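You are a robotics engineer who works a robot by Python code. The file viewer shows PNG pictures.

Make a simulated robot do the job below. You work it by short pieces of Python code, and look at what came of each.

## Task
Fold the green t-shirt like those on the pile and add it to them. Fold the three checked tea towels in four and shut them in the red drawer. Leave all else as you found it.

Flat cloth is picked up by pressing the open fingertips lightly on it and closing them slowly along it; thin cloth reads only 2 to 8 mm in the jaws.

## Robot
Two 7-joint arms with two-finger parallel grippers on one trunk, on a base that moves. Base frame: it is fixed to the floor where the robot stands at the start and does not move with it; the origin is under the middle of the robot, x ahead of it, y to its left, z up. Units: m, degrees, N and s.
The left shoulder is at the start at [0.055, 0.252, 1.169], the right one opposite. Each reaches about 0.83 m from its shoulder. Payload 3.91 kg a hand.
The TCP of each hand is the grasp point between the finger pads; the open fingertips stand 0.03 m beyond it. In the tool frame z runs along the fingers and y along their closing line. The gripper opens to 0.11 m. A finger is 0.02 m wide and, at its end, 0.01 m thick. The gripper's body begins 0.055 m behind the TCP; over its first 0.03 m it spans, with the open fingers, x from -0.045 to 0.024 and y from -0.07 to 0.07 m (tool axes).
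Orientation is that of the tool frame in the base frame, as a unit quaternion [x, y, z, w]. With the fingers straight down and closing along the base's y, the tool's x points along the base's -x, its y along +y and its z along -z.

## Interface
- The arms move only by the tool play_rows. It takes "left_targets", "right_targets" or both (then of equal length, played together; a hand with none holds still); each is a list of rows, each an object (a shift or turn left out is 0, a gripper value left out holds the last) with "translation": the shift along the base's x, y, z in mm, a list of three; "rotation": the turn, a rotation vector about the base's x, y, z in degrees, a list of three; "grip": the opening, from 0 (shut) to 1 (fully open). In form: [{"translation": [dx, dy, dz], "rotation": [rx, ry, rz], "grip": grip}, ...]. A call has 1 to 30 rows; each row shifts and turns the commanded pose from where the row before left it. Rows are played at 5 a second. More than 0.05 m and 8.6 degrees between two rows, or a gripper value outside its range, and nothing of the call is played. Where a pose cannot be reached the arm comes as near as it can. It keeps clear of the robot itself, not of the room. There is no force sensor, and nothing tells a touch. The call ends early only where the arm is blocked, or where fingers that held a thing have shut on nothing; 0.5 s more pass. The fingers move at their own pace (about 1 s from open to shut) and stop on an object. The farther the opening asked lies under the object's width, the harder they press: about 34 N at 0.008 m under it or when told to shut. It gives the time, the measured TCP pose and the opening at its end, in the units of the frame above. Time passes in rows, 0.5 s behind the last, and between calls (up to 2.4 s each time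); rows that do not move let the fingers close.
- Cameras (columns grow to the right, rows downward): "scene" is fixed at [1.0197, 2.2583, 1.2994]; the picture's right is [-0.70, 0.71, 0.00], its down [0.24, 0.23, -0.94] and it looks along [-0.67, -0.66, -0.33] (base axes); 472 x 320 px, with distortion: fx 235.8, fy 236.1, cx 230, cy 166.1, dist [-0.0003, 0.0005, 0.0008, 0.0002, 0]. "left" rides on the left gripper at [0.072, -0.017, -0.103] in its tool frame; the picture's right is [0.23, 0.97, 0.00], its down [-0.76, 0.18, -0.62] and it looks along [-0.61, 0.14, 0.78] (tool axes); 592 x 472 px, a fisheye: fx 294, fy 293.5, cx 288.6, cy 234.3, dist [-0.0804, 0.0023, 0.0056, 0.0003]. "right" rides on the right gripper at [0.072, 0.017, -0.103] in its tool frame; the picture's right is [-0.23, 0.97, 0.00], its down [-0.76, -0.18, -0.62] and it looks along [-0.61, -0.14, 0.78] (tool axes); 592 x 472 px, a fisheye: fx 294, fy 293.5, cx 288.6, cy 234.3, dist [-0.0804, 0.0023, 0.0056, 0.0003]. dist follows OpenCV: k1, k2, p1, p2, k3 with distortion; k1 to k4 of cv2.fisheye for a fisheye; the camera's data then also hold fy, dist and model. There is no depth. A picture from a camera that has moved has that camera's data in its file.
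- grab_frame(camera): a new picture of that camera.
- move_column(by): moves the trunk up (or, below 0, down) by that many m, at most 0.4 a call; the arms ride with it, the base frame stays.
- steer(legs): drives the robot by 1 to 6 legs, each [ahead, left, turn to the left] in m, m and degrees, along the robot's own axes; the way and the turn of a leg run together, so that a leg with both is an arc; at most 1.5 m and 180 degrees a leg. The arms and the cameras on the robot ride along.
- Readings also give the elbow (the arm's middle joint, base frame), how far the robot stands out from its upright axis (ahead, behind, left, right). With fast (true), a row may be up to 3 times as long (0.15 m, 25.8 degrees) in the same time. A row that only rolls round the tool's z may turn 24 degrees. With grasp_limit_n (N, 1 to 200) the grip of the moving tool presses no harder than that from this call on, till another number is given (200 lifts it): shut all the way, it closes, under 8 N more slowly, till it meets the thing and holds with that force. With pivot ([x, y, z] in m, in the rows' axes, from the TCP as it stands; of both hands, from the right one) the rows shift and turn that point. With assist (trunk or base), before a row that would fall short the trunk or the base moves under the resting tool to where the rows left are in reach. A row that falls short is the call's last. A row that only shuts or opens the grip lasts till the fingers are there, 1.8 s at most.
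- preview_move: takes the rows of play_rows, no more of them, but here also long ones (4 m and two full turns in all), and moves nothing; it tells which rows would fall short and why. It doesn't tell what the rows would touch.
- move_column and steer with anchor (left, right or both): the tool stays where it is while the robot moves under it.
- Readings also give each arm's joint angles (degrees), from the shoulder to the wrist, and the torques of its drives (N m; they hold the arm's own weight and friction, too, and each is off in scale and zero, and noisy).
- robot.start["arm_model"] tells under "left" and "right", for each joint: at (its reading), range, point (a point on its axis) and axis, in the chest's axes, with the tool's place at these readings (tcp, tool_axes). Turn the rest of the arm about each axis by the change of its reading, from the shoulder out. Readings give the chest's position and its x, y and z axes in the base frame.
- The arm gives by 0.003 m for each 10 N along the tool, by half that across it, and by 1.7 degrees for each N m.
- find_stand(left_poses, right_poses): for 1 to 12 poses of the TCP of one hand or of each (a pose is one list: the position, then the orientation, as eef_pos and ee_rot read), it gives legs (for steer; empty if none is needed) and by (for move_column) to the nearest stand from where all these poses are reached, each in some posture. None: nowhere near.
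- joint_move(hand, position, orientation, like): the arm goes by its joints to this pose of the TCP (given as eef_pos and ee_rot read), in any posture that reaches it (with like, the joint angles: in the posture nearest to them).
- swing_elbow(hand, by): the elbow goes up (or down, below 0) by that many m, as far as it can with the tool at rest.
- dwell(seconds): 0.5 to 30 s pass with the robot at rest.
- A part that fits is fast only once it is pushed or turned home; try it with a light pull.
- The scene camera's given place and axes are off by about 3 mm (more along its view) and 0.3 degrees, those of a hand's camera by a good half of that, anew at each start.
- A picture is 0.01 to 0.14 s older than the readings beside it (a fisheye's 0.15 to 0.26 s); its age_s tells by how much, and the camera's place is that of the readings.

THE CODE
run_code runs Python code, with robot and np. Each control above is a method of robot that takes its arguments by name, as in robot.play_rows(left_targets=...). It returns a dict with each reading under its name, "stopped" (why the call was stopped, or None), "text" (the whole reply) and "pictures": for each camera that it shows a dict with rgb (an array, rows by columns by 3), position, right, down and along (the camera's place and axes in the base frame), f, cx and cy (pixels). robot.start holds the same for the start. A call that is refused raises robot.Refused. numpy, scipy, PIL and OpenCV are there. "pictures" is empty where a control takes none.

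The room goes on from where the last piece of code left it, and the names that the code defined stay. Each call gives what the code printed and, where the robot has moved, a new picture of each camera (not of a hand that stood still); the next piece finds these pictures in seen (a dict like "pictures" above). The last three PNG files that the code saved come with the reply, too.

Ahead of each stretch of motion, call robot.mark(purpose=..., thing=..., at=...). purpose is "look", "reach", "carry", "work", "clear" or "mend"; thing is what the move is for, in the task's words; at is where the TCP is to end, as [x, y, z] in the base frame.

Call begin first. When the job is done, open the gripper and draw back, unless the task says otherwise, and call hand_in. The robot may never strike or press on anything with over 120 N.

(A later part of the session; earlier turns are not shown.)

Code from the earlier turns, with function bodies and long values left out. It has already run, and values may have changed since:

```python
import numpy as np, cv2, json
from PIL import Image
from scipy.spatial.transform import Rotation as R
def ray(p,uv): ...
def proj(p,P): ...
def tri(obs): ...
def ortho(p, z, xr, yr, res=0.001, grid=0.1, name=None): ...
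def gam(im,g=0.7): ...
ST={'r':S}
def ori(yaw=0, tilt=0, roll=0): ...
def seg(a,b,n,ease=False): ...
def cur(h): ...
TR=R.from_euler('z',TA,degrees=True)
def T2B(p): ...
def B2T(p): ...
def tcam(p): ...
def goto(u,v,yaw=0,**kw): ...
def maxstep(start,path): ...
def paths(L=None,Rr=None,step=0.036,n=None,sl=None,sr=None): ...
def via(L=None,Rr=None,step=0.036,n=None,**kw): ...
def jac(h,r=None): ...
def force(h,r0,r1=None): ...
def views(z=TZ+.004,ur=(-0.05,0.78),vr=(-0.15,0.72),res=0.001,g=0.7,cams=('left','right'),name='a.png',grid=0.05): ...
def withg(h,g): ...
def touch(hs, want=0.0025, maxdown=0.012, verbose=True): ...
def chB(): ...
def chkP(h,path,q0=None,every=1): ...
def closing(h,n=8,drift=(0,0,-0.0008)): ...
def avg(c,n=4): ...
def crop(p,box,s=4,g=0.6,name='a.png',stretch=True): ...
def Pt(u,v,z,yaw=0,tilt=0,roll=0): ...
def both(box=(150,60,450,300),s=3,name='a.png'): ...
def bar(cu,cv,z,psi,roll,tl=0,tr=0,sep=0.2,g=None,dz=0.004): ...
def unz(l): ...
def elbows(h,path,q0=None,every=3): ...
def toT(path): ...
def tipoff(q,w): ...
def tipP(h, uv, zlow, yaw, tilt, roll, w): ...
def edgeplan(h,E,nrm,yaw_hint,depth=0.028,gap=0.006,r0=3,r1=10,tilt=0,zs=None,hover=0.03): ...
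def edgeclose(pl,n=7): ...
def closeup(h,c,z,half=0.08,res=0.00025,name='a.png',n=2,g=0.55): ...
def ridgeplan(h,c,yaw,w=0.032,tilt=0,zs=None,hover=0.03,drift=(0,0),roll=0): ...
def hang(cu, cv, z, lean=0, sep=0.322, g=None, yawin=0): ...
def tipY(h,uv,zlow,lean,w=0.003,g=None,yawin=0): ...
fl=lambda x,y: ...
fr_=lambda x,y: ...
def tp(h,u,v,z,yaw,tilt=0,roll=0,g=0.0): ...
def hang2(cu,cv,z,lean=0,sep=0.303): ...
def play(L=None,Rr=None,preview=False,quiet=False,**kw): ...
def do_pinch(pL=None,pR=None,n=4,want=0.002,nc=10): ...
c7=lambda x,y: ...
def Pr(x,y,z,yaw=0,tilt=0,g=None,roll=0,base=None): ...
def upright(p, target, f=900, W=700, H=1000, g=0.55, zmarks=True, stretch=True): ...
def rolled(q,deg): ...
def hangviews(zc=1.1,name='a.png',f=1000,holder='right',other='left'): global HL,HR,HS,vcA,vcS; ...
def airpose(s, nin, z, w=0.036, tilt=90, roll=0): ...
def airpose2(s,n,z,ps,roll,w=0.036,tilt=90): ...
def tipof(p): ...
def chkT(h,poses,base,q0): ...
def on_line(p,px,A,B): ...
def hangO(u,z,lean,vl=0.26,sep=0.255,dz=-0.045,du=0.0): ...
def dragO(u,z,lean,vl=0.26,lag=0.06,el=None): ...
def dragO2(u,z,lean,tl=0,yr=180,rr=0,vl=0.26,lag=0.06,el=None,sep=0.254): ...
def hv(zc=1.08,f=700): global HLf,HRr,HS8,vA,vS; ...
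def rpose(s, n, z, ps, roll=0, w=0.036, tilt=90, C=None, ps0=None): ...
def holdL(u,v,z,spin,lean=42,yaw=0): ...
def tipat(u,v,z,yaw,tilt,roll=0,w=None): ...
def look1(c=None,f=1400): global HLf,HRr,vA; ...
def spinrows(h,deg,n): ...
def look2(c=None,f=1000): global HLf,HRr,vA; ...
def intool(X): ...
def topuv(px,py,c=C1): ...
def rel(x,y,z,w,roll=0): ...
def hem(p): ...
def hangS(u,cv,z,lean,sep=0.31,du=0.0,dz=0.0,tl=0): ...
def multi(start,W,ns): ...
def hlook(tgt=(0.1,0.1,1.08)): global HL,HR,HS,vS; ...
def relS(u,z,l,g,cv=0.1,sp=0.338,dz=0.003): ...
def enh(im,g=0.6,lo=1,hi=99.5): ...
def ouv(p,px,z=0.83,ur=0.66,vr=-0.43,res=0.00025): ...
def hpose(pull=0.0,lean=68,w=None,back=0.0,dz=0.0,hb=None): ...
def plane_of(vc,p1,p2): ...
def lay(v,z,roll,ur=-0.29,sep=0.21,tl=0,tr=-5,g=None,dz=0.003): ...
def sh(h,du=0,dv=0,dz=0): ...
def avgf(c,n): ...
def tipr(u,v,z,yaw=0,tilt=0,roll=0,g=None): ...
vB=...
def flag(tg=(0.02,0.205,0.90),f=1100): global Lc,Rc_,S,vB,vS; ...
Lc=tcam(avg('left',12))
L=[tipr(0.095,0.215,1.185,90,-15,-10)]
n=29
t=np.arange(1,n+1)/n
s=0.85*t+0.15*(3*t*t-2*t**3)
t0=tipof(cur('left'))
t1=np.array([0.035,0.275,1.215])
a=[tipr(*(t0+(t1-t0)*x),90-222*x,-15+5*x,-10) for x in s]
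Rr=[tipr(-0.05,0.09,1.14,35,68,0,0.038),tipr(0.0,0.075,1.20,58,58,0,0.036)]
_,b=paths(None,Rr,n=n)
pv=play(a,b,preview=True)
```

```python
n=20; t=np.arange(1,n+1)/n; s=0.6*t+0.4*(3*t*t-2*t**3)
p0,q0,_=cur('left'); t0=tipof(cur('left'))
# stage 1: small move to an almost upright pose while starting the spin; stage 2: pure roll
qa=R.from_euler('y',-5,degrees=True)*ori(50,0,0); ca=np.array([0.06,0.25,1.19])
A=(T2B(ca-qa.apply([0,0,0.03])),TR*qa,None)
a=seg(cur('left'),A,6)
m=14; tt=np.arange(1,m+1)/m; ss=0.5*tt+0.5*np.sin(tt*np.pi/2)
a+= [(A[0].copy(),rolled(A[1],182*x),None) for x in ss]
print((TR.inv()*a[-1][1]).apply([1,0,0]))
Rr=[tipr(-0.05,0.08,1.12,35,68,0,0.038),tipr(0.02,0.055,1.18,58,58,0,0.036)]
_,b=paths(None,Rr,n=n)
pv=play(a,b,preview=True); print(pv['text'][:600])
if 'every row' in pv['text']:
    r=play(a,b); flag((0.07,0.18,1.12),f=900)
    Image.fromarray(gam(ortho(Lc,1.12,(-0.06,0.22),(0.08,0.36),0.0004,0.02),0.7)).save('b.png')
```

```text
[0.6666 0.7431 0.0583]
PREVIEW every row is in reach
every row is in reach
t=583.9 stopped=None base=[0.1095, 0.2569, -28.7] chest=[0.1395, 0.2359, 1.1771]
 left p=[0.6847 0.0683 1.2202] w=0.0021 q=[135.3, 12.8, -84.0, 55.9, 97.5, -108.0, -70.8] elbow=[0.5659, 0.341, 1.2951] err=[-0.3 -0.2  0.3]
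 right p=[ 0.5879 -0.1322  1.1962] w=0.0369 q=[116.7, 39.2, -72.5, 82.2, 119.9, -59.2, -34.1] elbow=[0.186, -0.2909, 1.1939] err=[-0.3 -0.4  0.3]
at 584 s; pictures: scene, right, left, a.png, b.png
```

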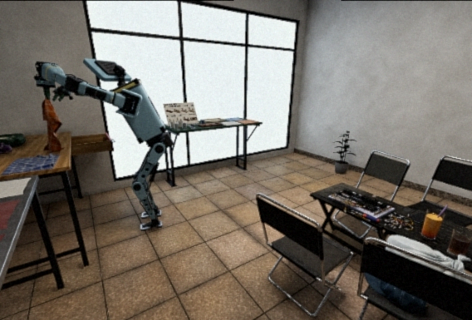

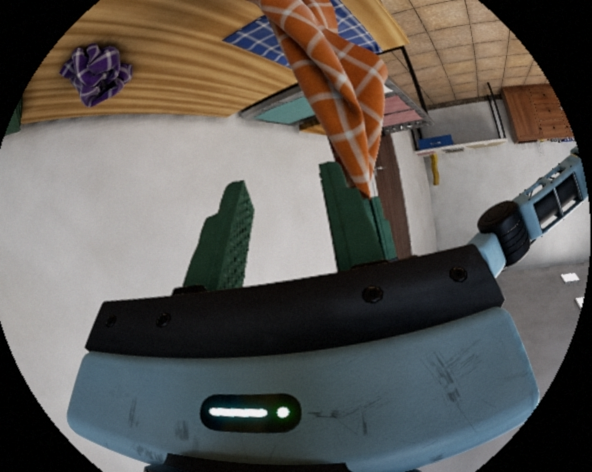

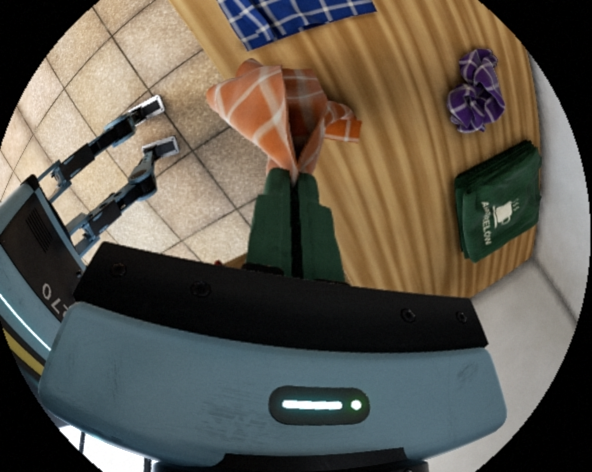

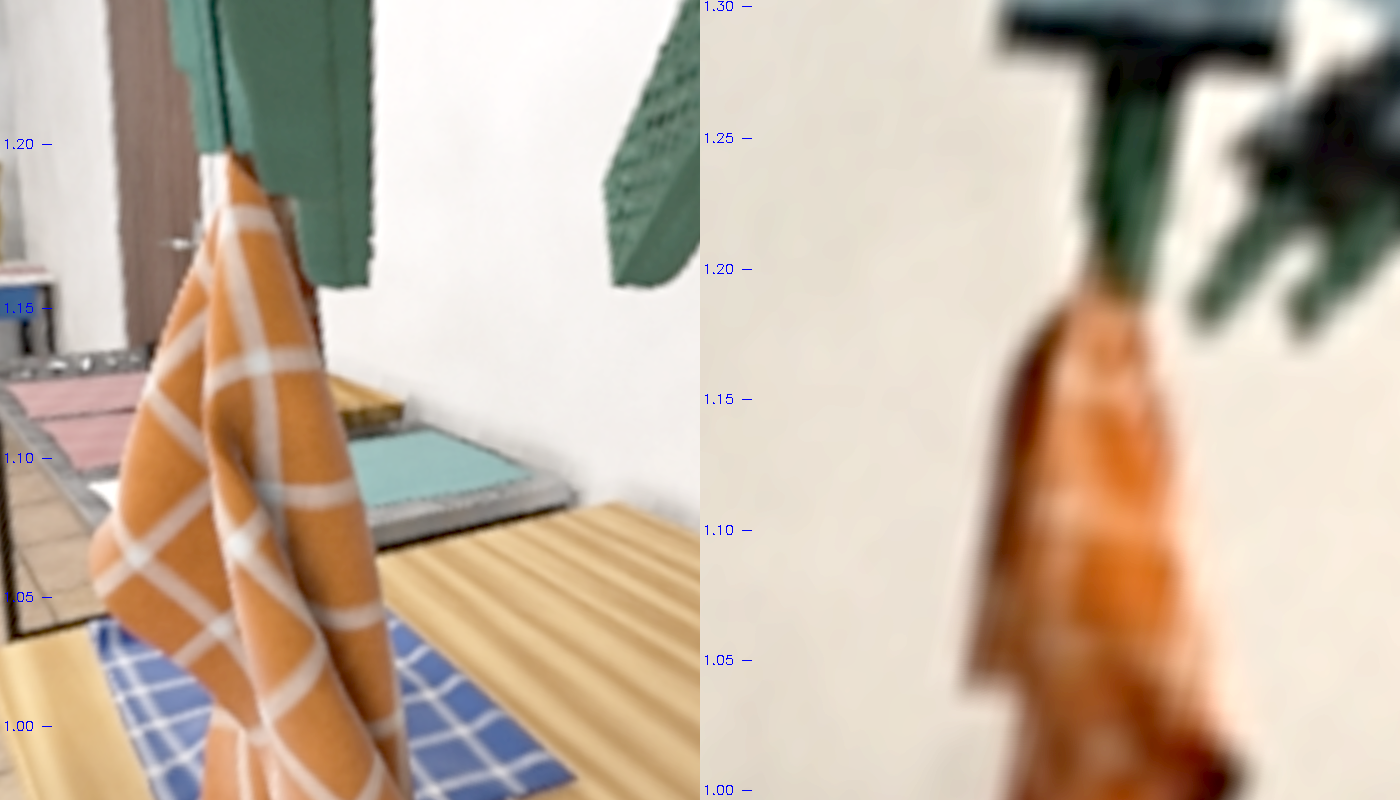

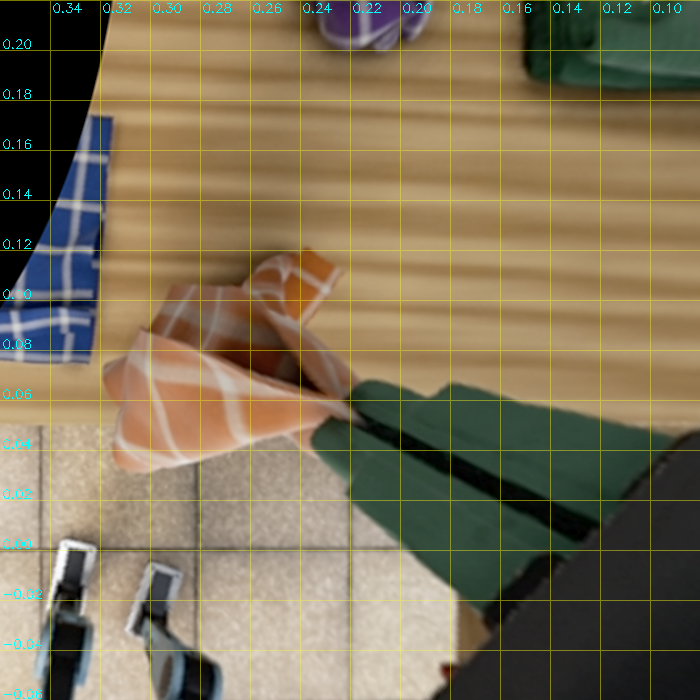

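```python
L=[tipr(0.085,0.245,1.26,-118,-8,15),tipr(0.12,0.24,1.31,-100,-12,40)]
Rr=[tipr(-0.045,0.07,1.17,35,70,0,0.036)]
a,b=paths(L,Rr,n=11)
pv=play(a,b,preview=True); print(pv['text'][:600])
if 'every row' in pv['text']:
    r=play(a,b); flag((0.07,0.24,1.18),f=900)
    Image.fromarray(gam(ortho(Lc,1.18,(-0.04,0.24),(0.10,0.38),0.0004,0.02),0.7)).save('b.png')
```

```text
PREVIEW every row is in reach
every row is in reach
t=586.7 stopped=None base=[0.1095, 0.2569, -28.7] chest=[0.1393, 0.236, 1.1775]
 left p=[0.7238 0.0461 1.3335] w=0.0021 q=[147.4, 8.3, -91.9, 56.5, 76.8, -96.7, -37.2] elbow=[0.5279, 0.3322, 1.355] err=[-0.4 -0.4  1. ]
 right p=[ 0.5194 -0.0962  1.181 ] w=0.0369 q=[119.9, 56.2, -83.6, 120.5, 73.3, -31.4, 27.4] elbow=[0.093, -0.3221, 1.197] err=[-0.4 -0.6  0.7]
at 587 s; pictures: scene, right, left, a.png, b.png
```

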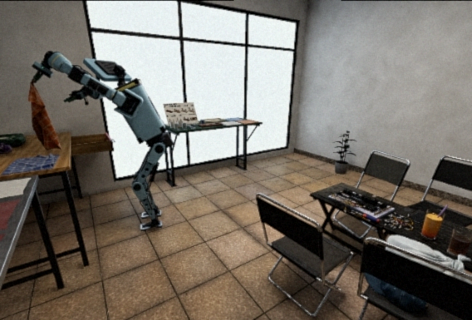

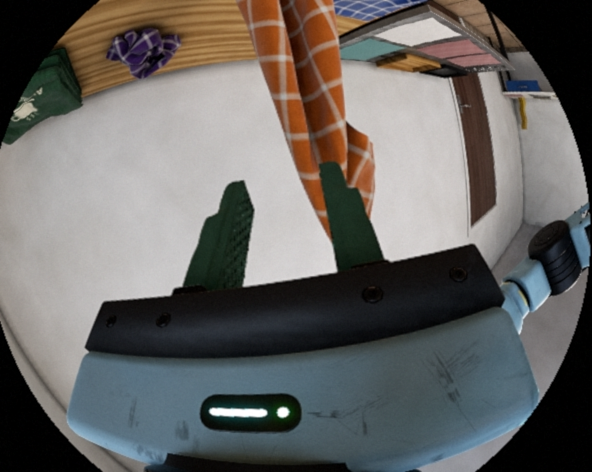

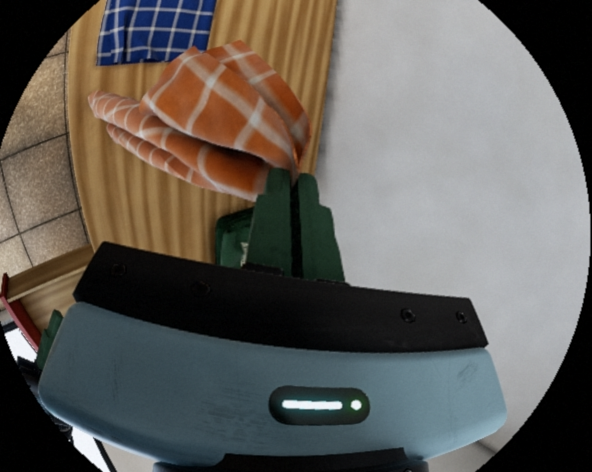

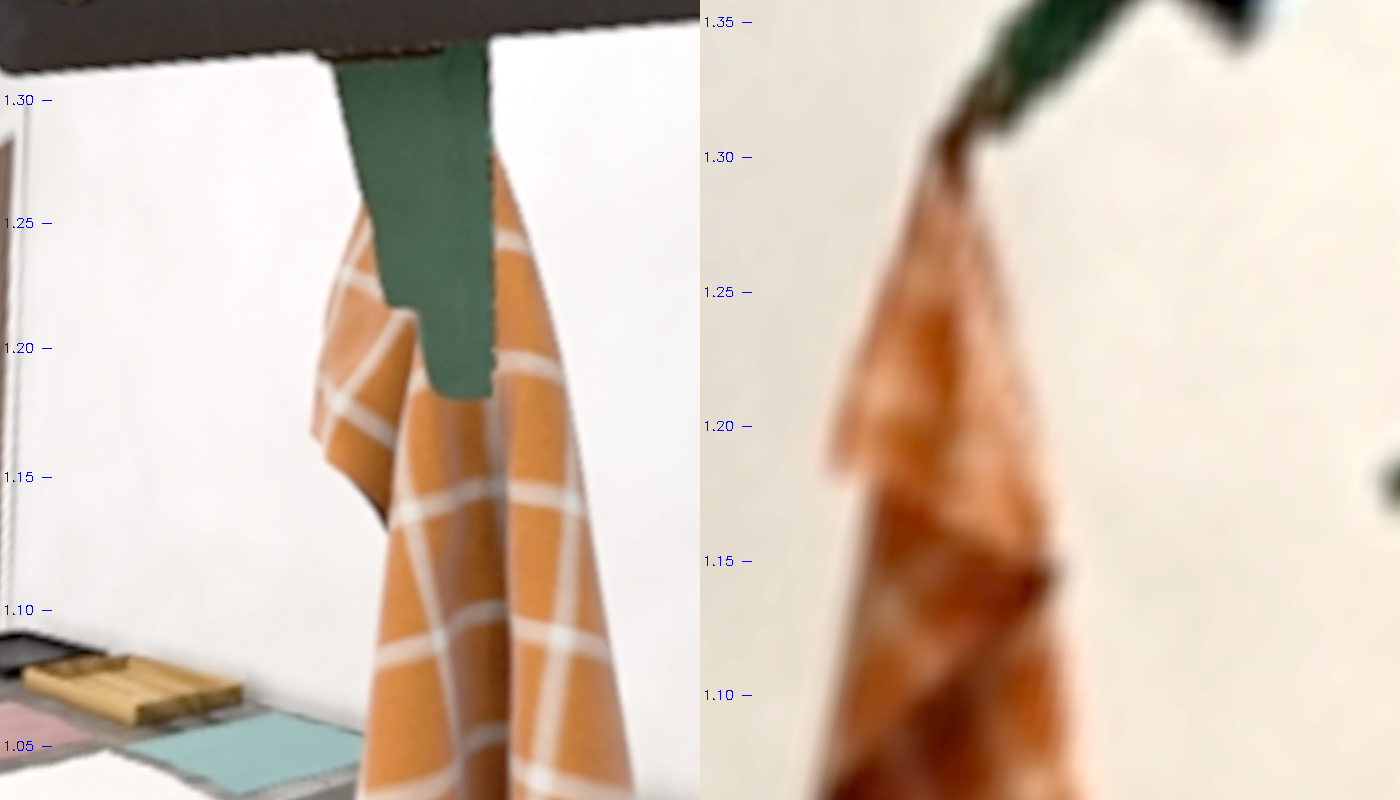

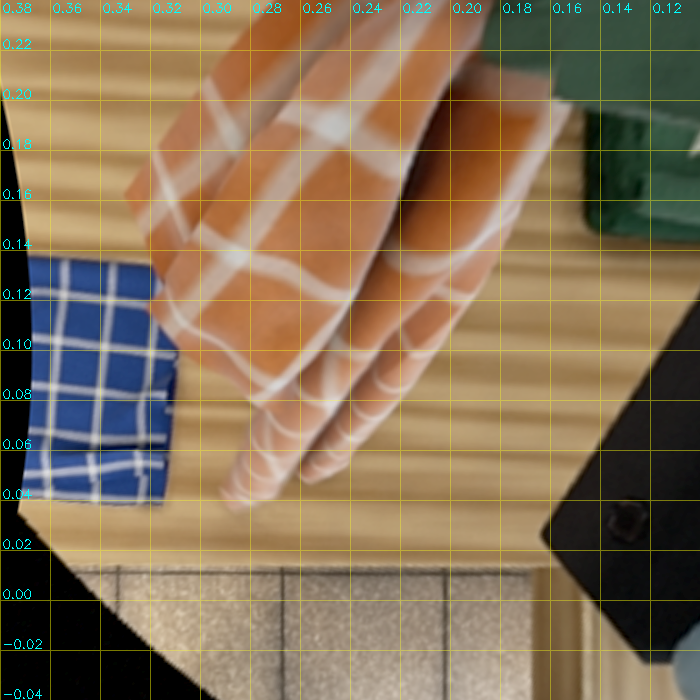

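```python
p0,q0,_=cur('left'); n=17; t=np.arange(1,n+1)/n; s=0.8*t+0.2*(3*t*t-2*t**3)
a=[(p0+TR.apply([-0.03,0.02,0.005])*x,rolled(q0,115*x),None) for x in s]
Rr=[tipr(0.0,0.05,1.20,48,62,0,0.036)]
_,b=paths(None,Rr,n=n)
pv=play(a,b,preview=True); print(pv['text'][:600])
if 'every row' in pv['text']:
    r=play(a,b); flag((0.08,0.20,1.19),f=900)
    Image.fromarray(gam(ortho(Lc,1.19,(-0.06,0.22),(0.08,0.36),0.0004,0.02),0.7)).save('b.png')
```

```text
PREVIEW every row is in reach
every row is in reach
t=593.7 stopped=None base=[0.1095, 0.2569, -28.7] chest=[0.1396, 0.236, 1.1766]
 left p=[0.6992 0.0725 1.3385] w=0.0021 q=[152.5, 13.6, -96.0, 67.3, 83.2, -97.2, -146.7] elbow=[0.5271, 0.3679, 1.3741] err=[-0.  -0.1  1. ]
 right p=[ 0.5638 -0.13    1.2144] w=0.0369 q=[121.1, 46.9, -77.5, 95.4, 114.0, -47.1, -18.2] elbow=[0.144, -0.3069, 1.2079] err=[-0.  -0.5  0.3]
at 594 s; pictures: scene, right, left, a.png, b.png
```

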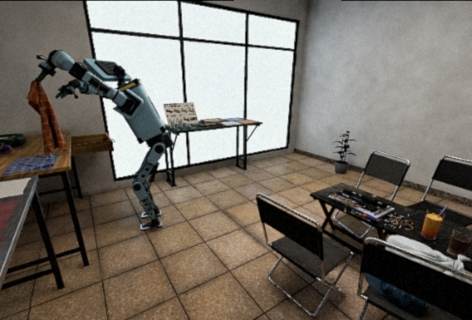

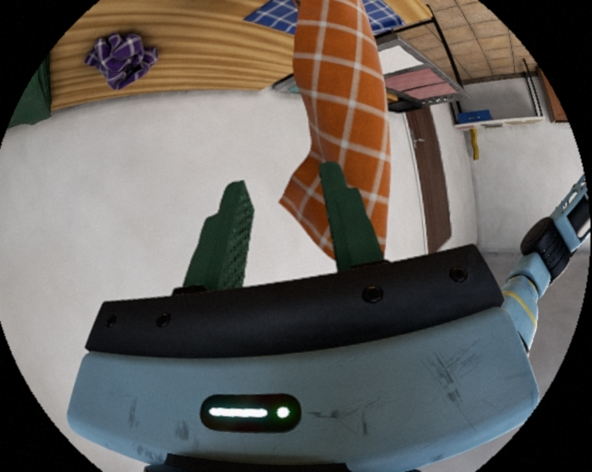

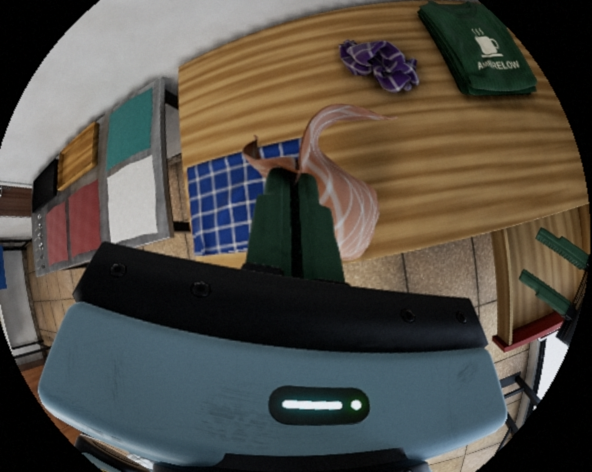

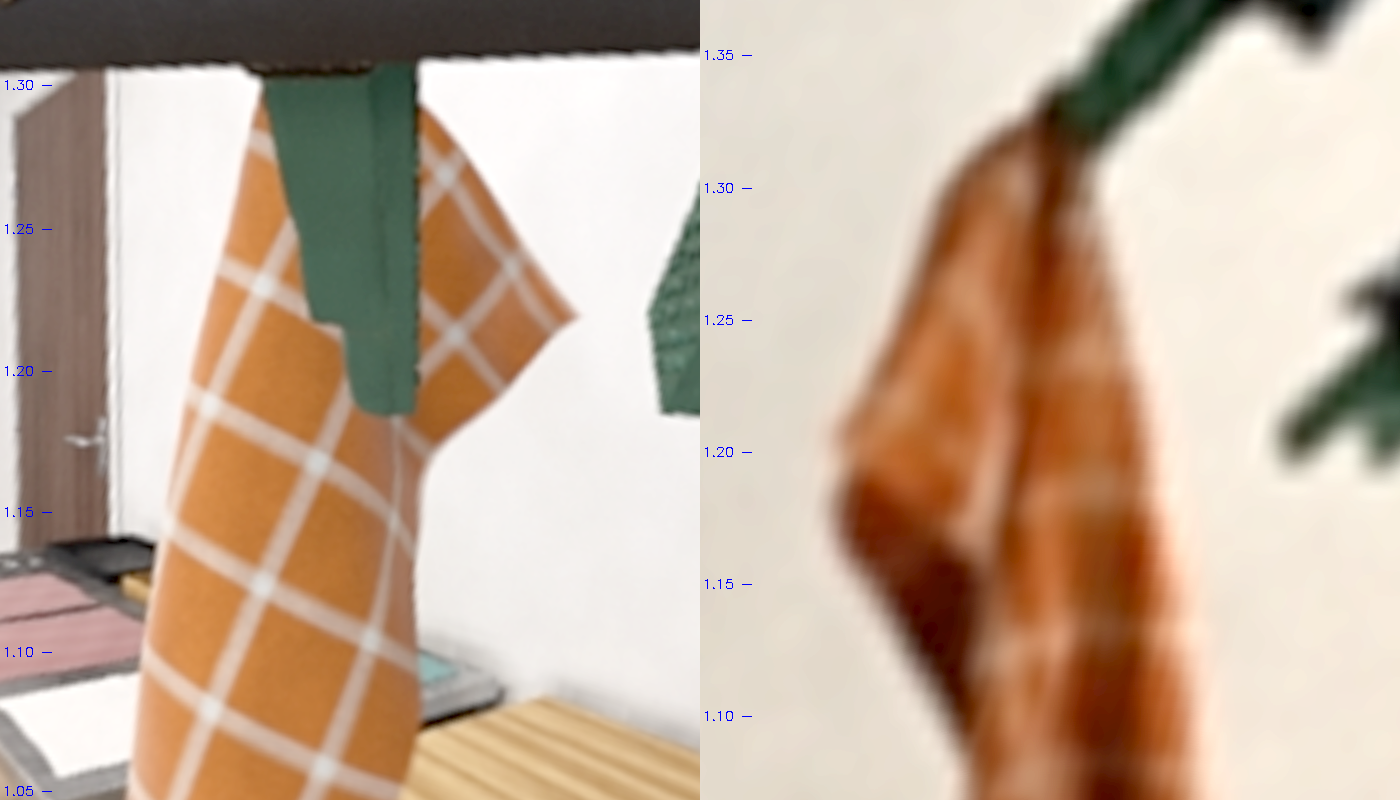

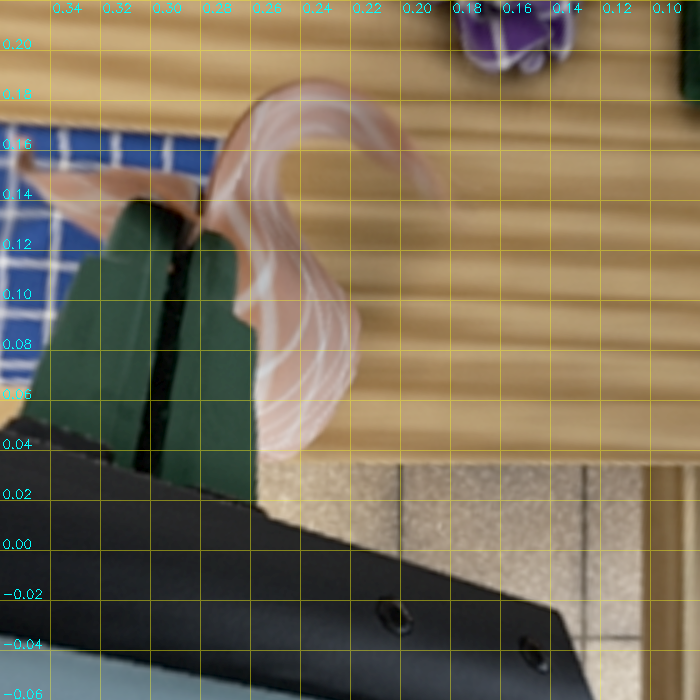

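```python
Lc=tcam(avg('left',12)); im=crop(Lc,(290,90,410,180),s=9,g=0.7,name=None).copy()
# epipolar lines of right-camera points in the left picture
pts={'corner':(578,316),'hemX1':(513,268),'hemX2':(446,172),'side1':(505,392),'X3':(455,333),'side2':(428,460)}
cols=[(255,0,0),(0,160,0),(0,0,255),(255,0,255),(0,0,0),(0,180,180)]
for (k,p),c in zip(pts.items(),cols):
    d=ray(vB,[p])[0]; o=np.array(vB['position'])
    for t in np.arange(0.24,0.42,0.01):
        X=o+d*t; q=(proj(Lc,X)[0]-[290,90]+0.5)*9
        if 0<q[0]<1080 and 0<q[1]<810:
            cv2.circle(im,(int(q[0]),int(q[1])),3,c,-1)
            if round(t*100)%2==0: cv2.putText(im,'%d'%round(t*100),(int(q[0])+4,int(q[1])),0,0.4,c,1)
Image.fromarray(im).save('a.png')
print(tri([(vB,pts['corner']),(Lc,(397,119))]))
```

```text
(array([0.1557, 0.1699, 1.2181]), [0.007992998207236203, 0.007992998207236387])
at 597 s; pictures: a.png
```

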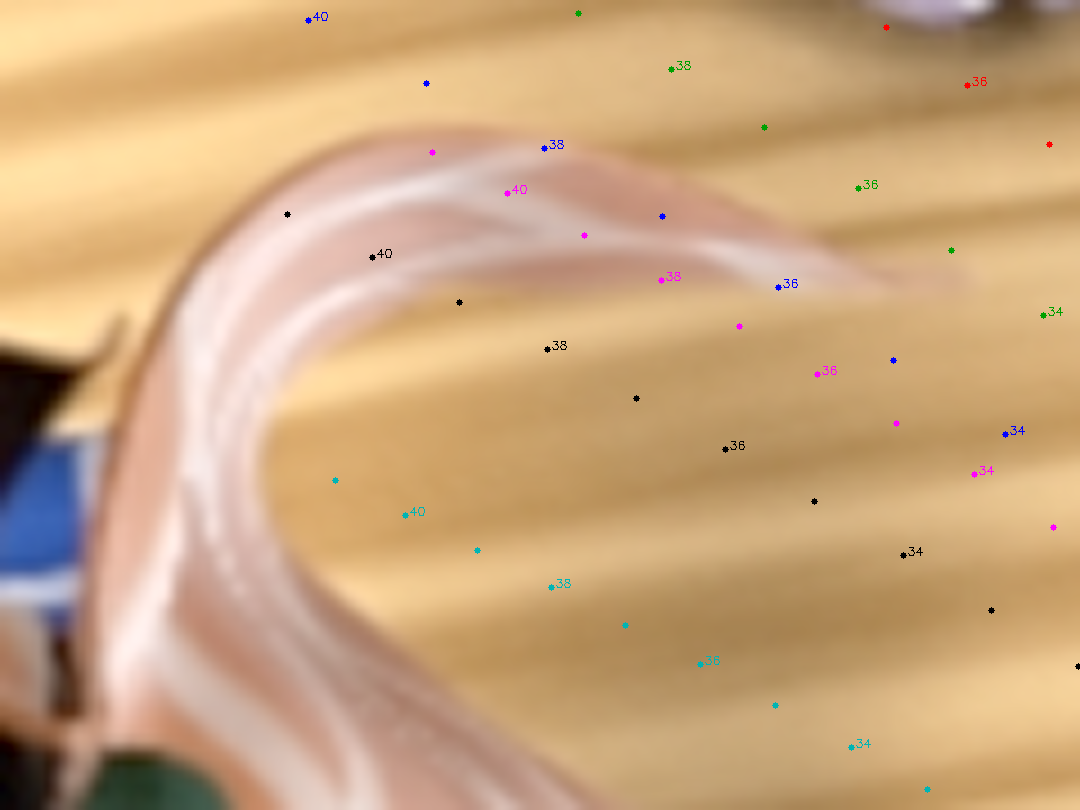

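```python
Lc=tcam(avg('left',12)); Rc_=tcam(avg('right',12)); S=tcam(avg('scene',20))
b_,vB=upright(Rc_,[0.15,0.19,1.21],f=1500,W=700,H=800,g=0.6)
im=crop(Lc,(290,90,410,180),s=6,g=0.7,name=None)
s_,vS=upright(S,[0.13,0.19,1.21],f=3000,W=720,H=260,g=0.7)
Image.fromarray(np.hstack([b_,np.vstack([im,s_])])).save('a.png')
print(Lc['position'],Rc_['position'],tipof(cur('right')),tipof(cur('left')))
for h,p in(('left',Rc_),('right',Lc)):
    pp,q,g=cur(h); w=ST['r'][h+'_width']
    print(h,[proj(p,B2T(pp+q.apply([0,s*(w/2+0.004),0.03]))).round(1) for s in(-1,1)])
Image.fromarray(cv2.resize(gam(Lc['rgb'][180:360,430:592],0.7),None,fx=5,fy=5,interpolation=cv2.INTER_CUBIC)).save('b.png')
```

```text
[0.0567 0.2224 1.4607] [-0.1141 -0.0518  1.1985] [-0.    0.05  1.2 ] [0.09  0.26  1.315]
left [array([[378.3, 257.1]]), array([[377. , 256.2]])]
right [array([[543.1, 235.9]]), array([[526.8, 274.8]])]
at 597 s; pictures: a.png, b.png
```

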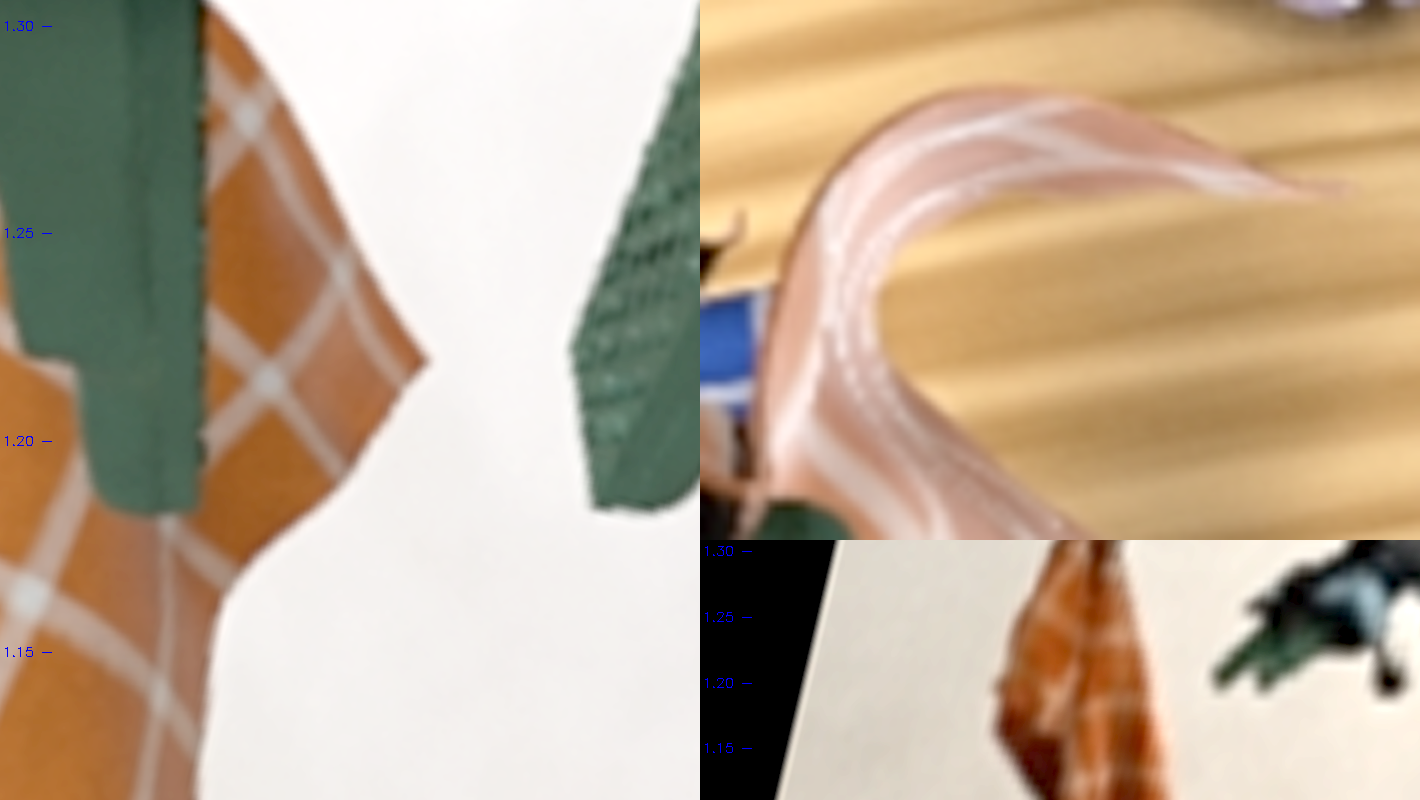

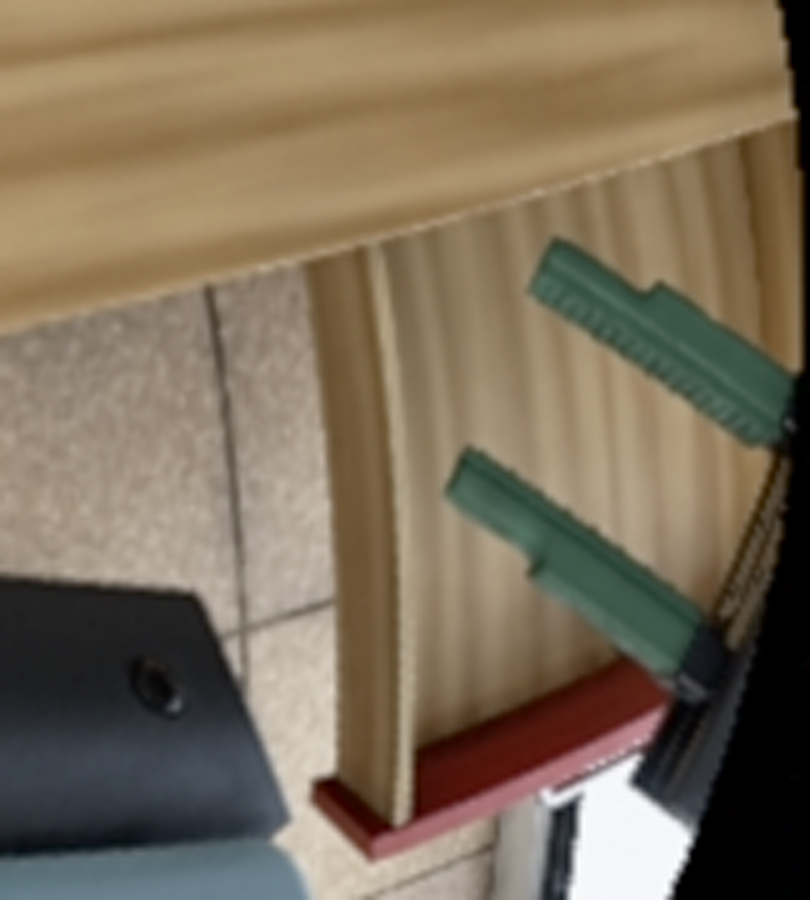

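```python
def lp(x,y): return (290+(x-700)/6-0.5,90+y/6-0.5)
X={}
for k,p1,p2 in[('corner',(429,360),lp(1358,187)),('X3',(268,382),lp(1095,157)),('hemX1',(343,268),lp(1235,180)),('side1',(345,480),lp(1040,110))]:
    X[k],e=tri([(vB,p1),(Lc,p2)]); d=ray(vB,[p1])[0]; o=np.array(vB['position']); X[k]=o+d*((X[k]-o)@d); print(k,X[k],np.round(e,4))
print(np.linalg.norm(X['corner']-X['X3']),np.linalg.norm(X['corner']-X['hemX1']),np.linalg.norm(X['corner']-X['side1']))
nrm=np.cross(X['hemX1']-X['corner'],X['side1']-X['corner']); print(nrm/np.linalg.norm(nrm))
```

```text
corner [0.1537 0.1686 1.2189] [0.0041 0.0041]
X3 [0.1527 0.2207 1.2153] [0.0061 0.0061]
hemX1 [0.1485 0.1909 1.2416] [0.0033 0.0033]
side1 [0.1813 0.2205 1.19  ] [0.002 0.002]
0.05223566461572581 0.03223217747809327 0.06550573137977055
[-0.8754  0.2295 -0.4254]
at 597 s; pictures: none, as the robot has not moved
```

```python
Bc=np.array([0.153,0.168,1.219]); Tg=np.array([0.162,0.198,1.2167])
def along(Tg,back,yaw,tilt,roll,w):
    q=rolled(ori(yaw,tilt),roll); return tipat(*(np.array(Tg)-q.apply([0,0,back])),yaw,tilt,roll,w)
chkT('right',[along(Tg,0.06,65,60,-22,0.04),along(Tg,0,65,60,-22,0.04)],(-0.485,0.291,-16),ST['r']['right_joint angles'])
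chkT('left',[cur('left')],(-0.485,0.291,-16),ST['r']['left_joint angles'])
robot.mark(purpose='mend',thing='orange checked tea towel: take a corner in the air',at=list(map(float,T2B(Tg))))
r=goto(-0.485,0.291,-16,anchor='left')
print(tipof(cur('left')),tipof(cur('right')))
Rr=[along(Tg,0.11,60,60,-12,0.04),along(Tg,0.05,65,60,-22,0.04)]
_,b=paths(None,Rr,n=8)
pv=play(None,b,preview=True); print(pv['text'][:400])
if 'every row' in pv['text']: r=play(None,b)
```

```text
right [0.129 0.127 1.262] [123.  15. -70.  55. 122. -66. -62.] e=0.0mm 0.0deg elbow [-0.21 -0.11  1.23]
right [0.151 0.174 1.232] [121.   8. -71.  50. 121. -62. -63.] e=0.2mm 0.0deg elbow [-0.19 -0.08  1.22]
left [0.07  0.257 1.337] [ 156.   19.  -94.   83.   87. -102. -137.] e=0.1mm 0.0deg elbow [-0.11  0.53  1.39]
t=599.4 stopped=None base=[0.1596, 0.2245, -28.6] chest=[0.1935, 0.2067, 1.1779]
 left p=[0.6975 0.0729 1.3382] w=0.0021 q=[155.9, 19.3, -94.1, 83.2, 86.9, -101.6, -136.9] elbow=[0.5799, 0.376, 1.3869] err=[0. 0. 0.]
 right p=[ 0.6182 -0.159   1.2147] w=0.0369 q=[120.9, 46.9, -77.6, 95.4, 113.9, -46.9, -18.3] elbow=[0.1989, -0.337, 1.2082] err=[0. 0. 0.]
baseT [ -0.4894   0.2877 -16.    ]
[0.0882 0.2598 1.3157] [0.0595 0.0332 1.2008]
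PREVIEW every row is in reach
every row is in reach
t=602.2 stopped=None base=[0.1597, 0.2244, -28.6] chest=[0.194, 0.2063, 1.1779]
 left p=[0.6986 0.0724 1.3379] w=0.0021 q=[155.9, 19.3, -94.1, 83.2, 86.9, -101.6, -137.0] elbow=[0.5809, 0.376, 1.3869] err=[ 1.1 -0.5 -0.3]
 right p=[ 0.7335 -0.0594  1.2574] w=0.0399 q=[122.2, 13.3, -68.6, 54.3, 120.4, -66.3, -61.7] elbow=[0.351, -0.222, 1.2309] err=[-0.   0.6  0.7]
at 602 s; pictures: scene, right
```

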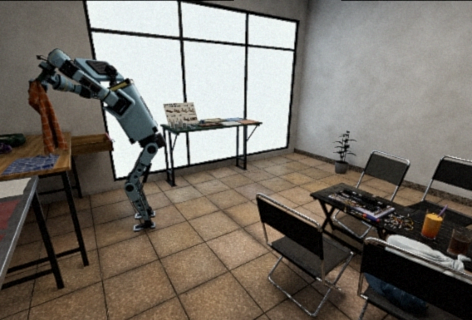

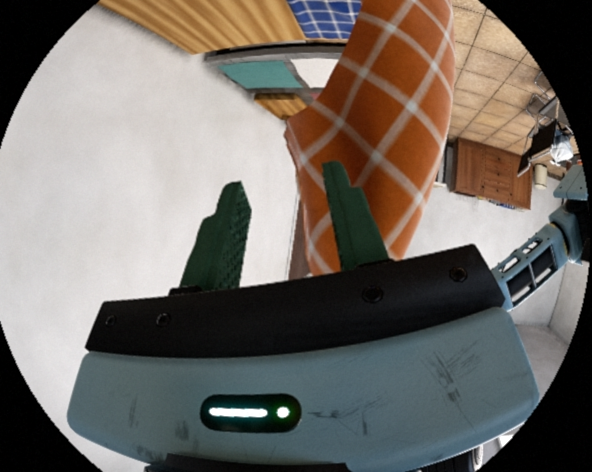

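```python
def lk(c,f=1500):
    global Lc,Rc_,vB
    Lc=tcam(avg('left',10)); Rc_=tcam(avg('right',10))
    b_,vB=upright(Rc_,c,f=f,W=700,H=750,g=0.55)
    Image.fromarray(np.hstack([b_,gam(ortho(Lc,c[2],(c[0]-0.07,c[0]+0.07),(c[1]-0.07,c[1]+0.07),0.14/750,0.02),0.7)[:750]])).save('a.png')
lk(Bc+[0,0.005,0],f=1100)
```

```text
at 602 s; pictures: a.png
```

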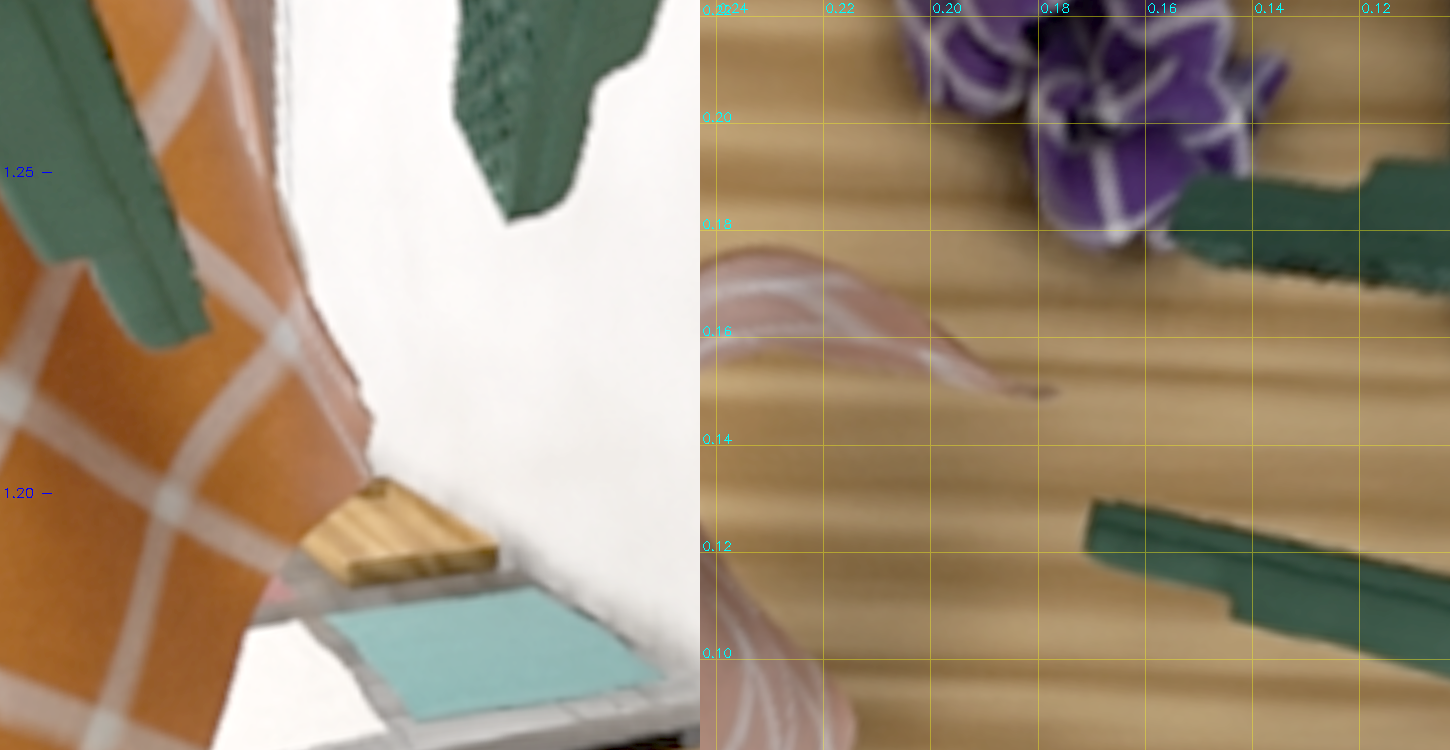

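```python
def ouv2(u,v,z): return proj(Lc,[u,v,z])[0]
def intool(X,h='right'):
    p,q,_=cur(h); return q.inv().apply(T2B(X)-p)
X={}
for k,p1,p2 in[('corner',(374,418),(0.150,0.1765)),('hemX1',(288,338),(0.1565,0.200)),('X3',(168,503),(0.1615,0.219)),('side1',(296,562),(0.171,0.217))]:
    X[k],e=tri([(vB,p1),(Lc,ouv2(*p2,1.219))]); d=ray(vB,[p1])[0]; o=np.array(vB['position']); X[k]=o+d*((X[k]-o)@d); print(k,X[k],np.round(e,4),intool(X[k]))
```

```text
corner [0.1573 0.1735 1.2118] [0.0022 0.0022] [0.0174 0.0005 0.0616]
hemX1 [0.1525 0.2011 1.2216] [0.0014 0.0014] [-0.0071  0.0079  0.0765]
X3 [0.1347 0.222  1.1876] [0.0187 0.0187] [0.0055 0.0399 0.1034]
side1 [0.1605 0.2209 1.1727] [0.0149 0.0149] [0.0219 0.0207 0.1194]
at 602 s; pictures: none, as the robot has not moved
```

```python
p,q,g=cur('right')
G=(p+q.apply([0.005,0.006,0.059]),q,0.036/0.11)
b=seg(cur('right'),G,5,ease=True)+[(G[0],q,w/0.11) for w in(0.027,0.018,0.009,0,0)]
pv=play(None,b,preview=True); print(pv['text'][:300])
if 'every row' in pv['text']:
    r=play(None,b); lk(tipof(cur('right')),f=1100)
```

```text
PREVIEW every row is in reach
every row is in reach
t=605.2 stopped=None base=[0.1597, 0.2244, -28.6] chest=[0.1941, 0.2067, 1.1783]
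 left p=[0.6986 0.0724 1.3379] w=0.0021 q=[155.8, 19.3, -94.2, 83.2, 86.9, -101.5, -136.9] elbow=[0.5812, 0.376, 1.388] err=[ 1.1 -0.5 -0.3]
 right p=[ 0.7598 -0.0192  1.2212] w=0.0021 q=[119.9, 7.9, -71.2, 51.8, 119.4, -61.3, -62.5] elbow=[0.371, -0.197, 1.218] err=[ 0.1  0.8 -0. ]
at 605 s; pictures: scene, right, a.png
```

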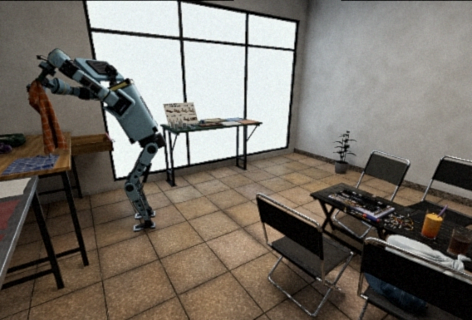

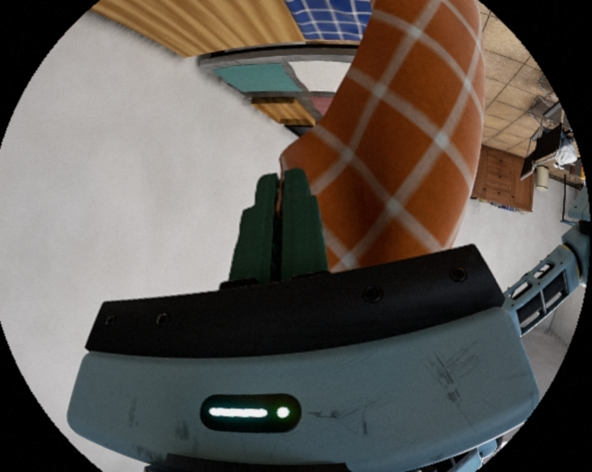

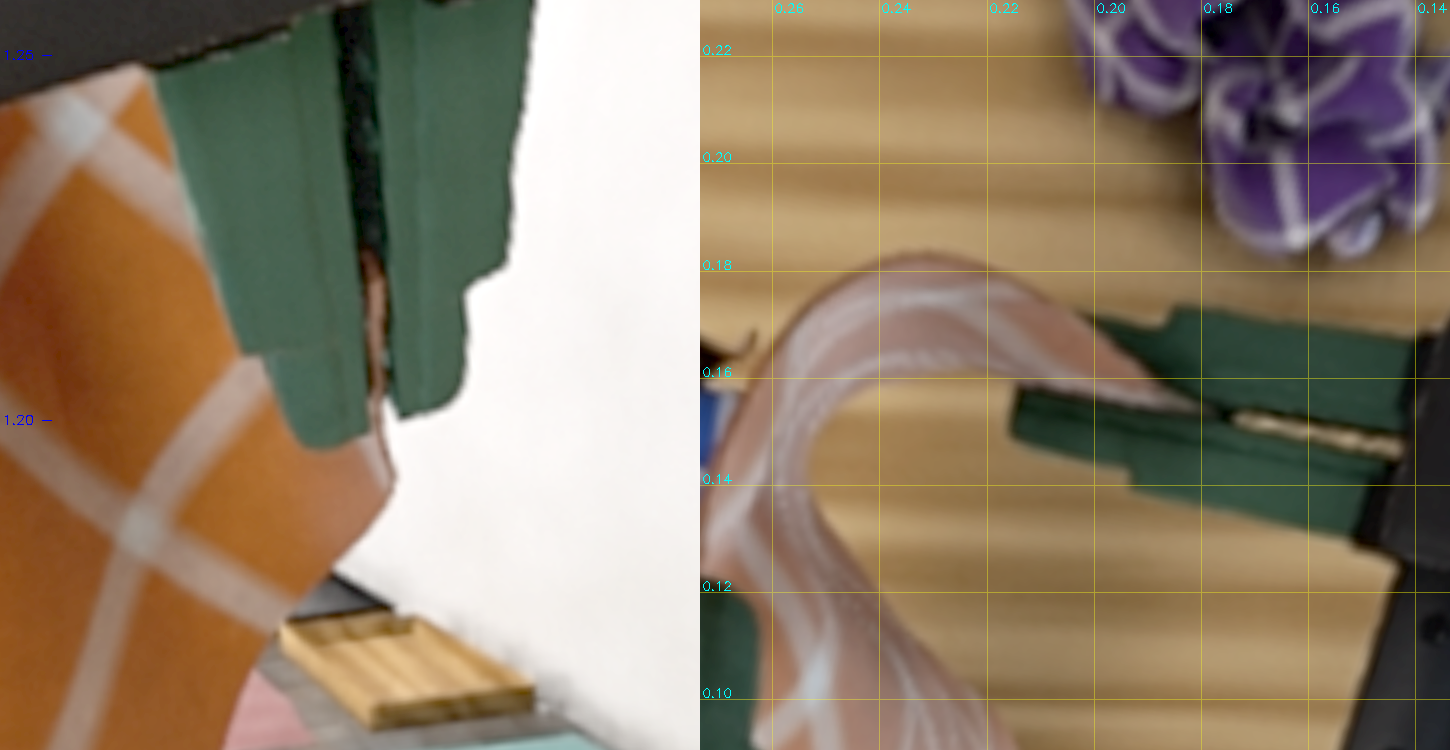

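```python
p0,q0,_=cur('left')
def tipq(tip,q,g=None): return (T2B(tip)-q.apply([0,0,0.03]),q,None if g is None else g/0.11)
L=[tipq([0.092,0.245,1.305],rolled(q0,-40)),tipq([0.095,0.205,1.285],rolled(q0,-80))]
Rr=[tipr(0.14,0.145,1.30,78,38,-28),tipr(0.11,0.105,1.385,90,15,-38)]
a,b=paths(L,Rr,n=13)
print([round(float(np.linalg.norm(tipof(x)-tipof(y))),3) for x,y in zip(a,b)])
ql=a[-1][1]
a1=[tipq([0.095,0.205,1.283],ql,0.012),tipq([0.092,0.21,1.285],ql,0.028)]
L2=[tipq([0.06,0.25,1.295],rolled(ql,-12),0.036),tipr(0.03,0.33,1.22,-75,35,25,0.036),tipr(0.04,0.35,1.14,-62,60,8,0.036)]
a2,_=paths(L2,None,sl=a1[-1]); print(len(a),len(a2))
A=a+a1+a2; B=b+[b[-1]]*(len(a1)+len(a2))
pv=play(A[:30],B[:30],preview=True); print(pv['text'][:500],len(A))
```

```text
[0.137, 0.13, 0.123, 0.117, 0.113, 0.111, 0.112, 0.115, 0.119, 0.125, 0.131, 0.137, 0.142]
13 16
PREVIEW every row is in reach
every row is in reach 31
at 605 s; pictures: scene
```

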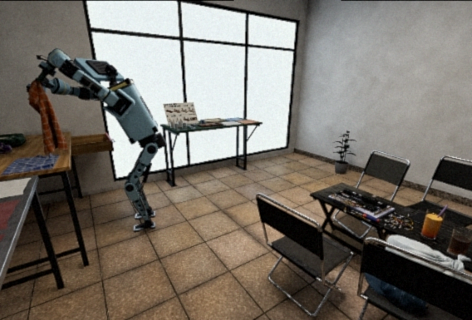

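```python
a2,_=paths(L2,None,sl=a1[-1],n=15)
if len(a2)>15: a2=a2[:13]+a2[-2:] if False else a2
A=a+a1+a2; B=b+[b[-1]]*(len(a1)+len(a2))
robot.mark(purpose='mend',thing='orange checked tea towel: hand it over to the corner grip',at=list(map(float,B[-1][0])))
r=play(A[:15],B[:15],quiet=True); print(r['left_width'],r['right_width'],r['stopped'])
r=play(A[15:],None)
def flagL(tg,f=700):
    global Lc,Rc_,S,vB,vS
    Lc=tcam(avg('left',8)); Rc_=tcam(avg('right',8)); S=tcam(avg('scene',20))
    b_,vB=upright(Lc,tg,f=f,W=700,H=900,g=0.6); s_,vS=upright(S,[tg[0],tg[1],tg[2]],f=3300,W=500,H=900,g=0.7)
    Image.fromarray(np.hstack([b_,s_])).save('a.png')
    Image.fromarray(gam(ortho(Rc_,tg[2],(tg[0]-0.16,tg[0]+0.16),(tg[1]-0.16,tg[1]+0.16),0.0004,0.02),0.7)).save('b.png')
```

```text
0.0279 0.0021 None
t=612.0 stopped=None base=[0.1597, 0.2244, -28.6] chest=[0.1942, 0.2066, 1.1776]
 left p=[0.6817 0.1941 1.1546] w=0.0369 q=[121.3, 76.5, -82.0, 132.6, 81.7, -42.8, 14.0] elbow=[0.574, 0.6468, 1.188] err=[ 0.7 -0.2 -0.3]
 right p=[ 0.686  -0.0875  1.4082] w=0.0021 q=[150.5, 6.6, -82.4, 43.5, 106.1, -83.5, -66.5] elbow=[0.3179, -0.1571, 1.374] err=[0.3 0.7 0.4]
at 612 s; pictures: scene, right, left
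```

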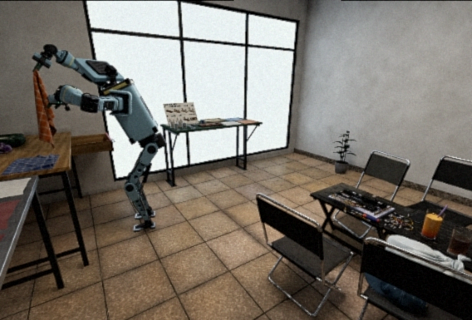

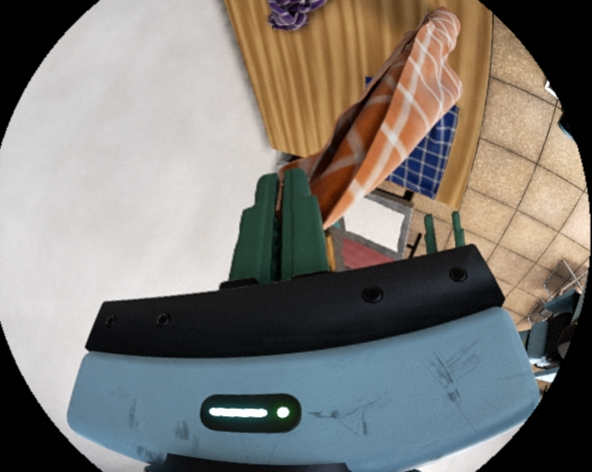

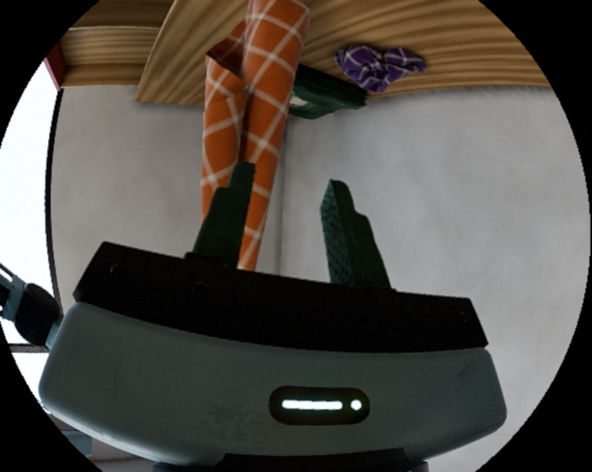

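```python
flagL((0.10,0.13,1.10))
```

```text
at 614 s; pictures: a.png, b.png
```

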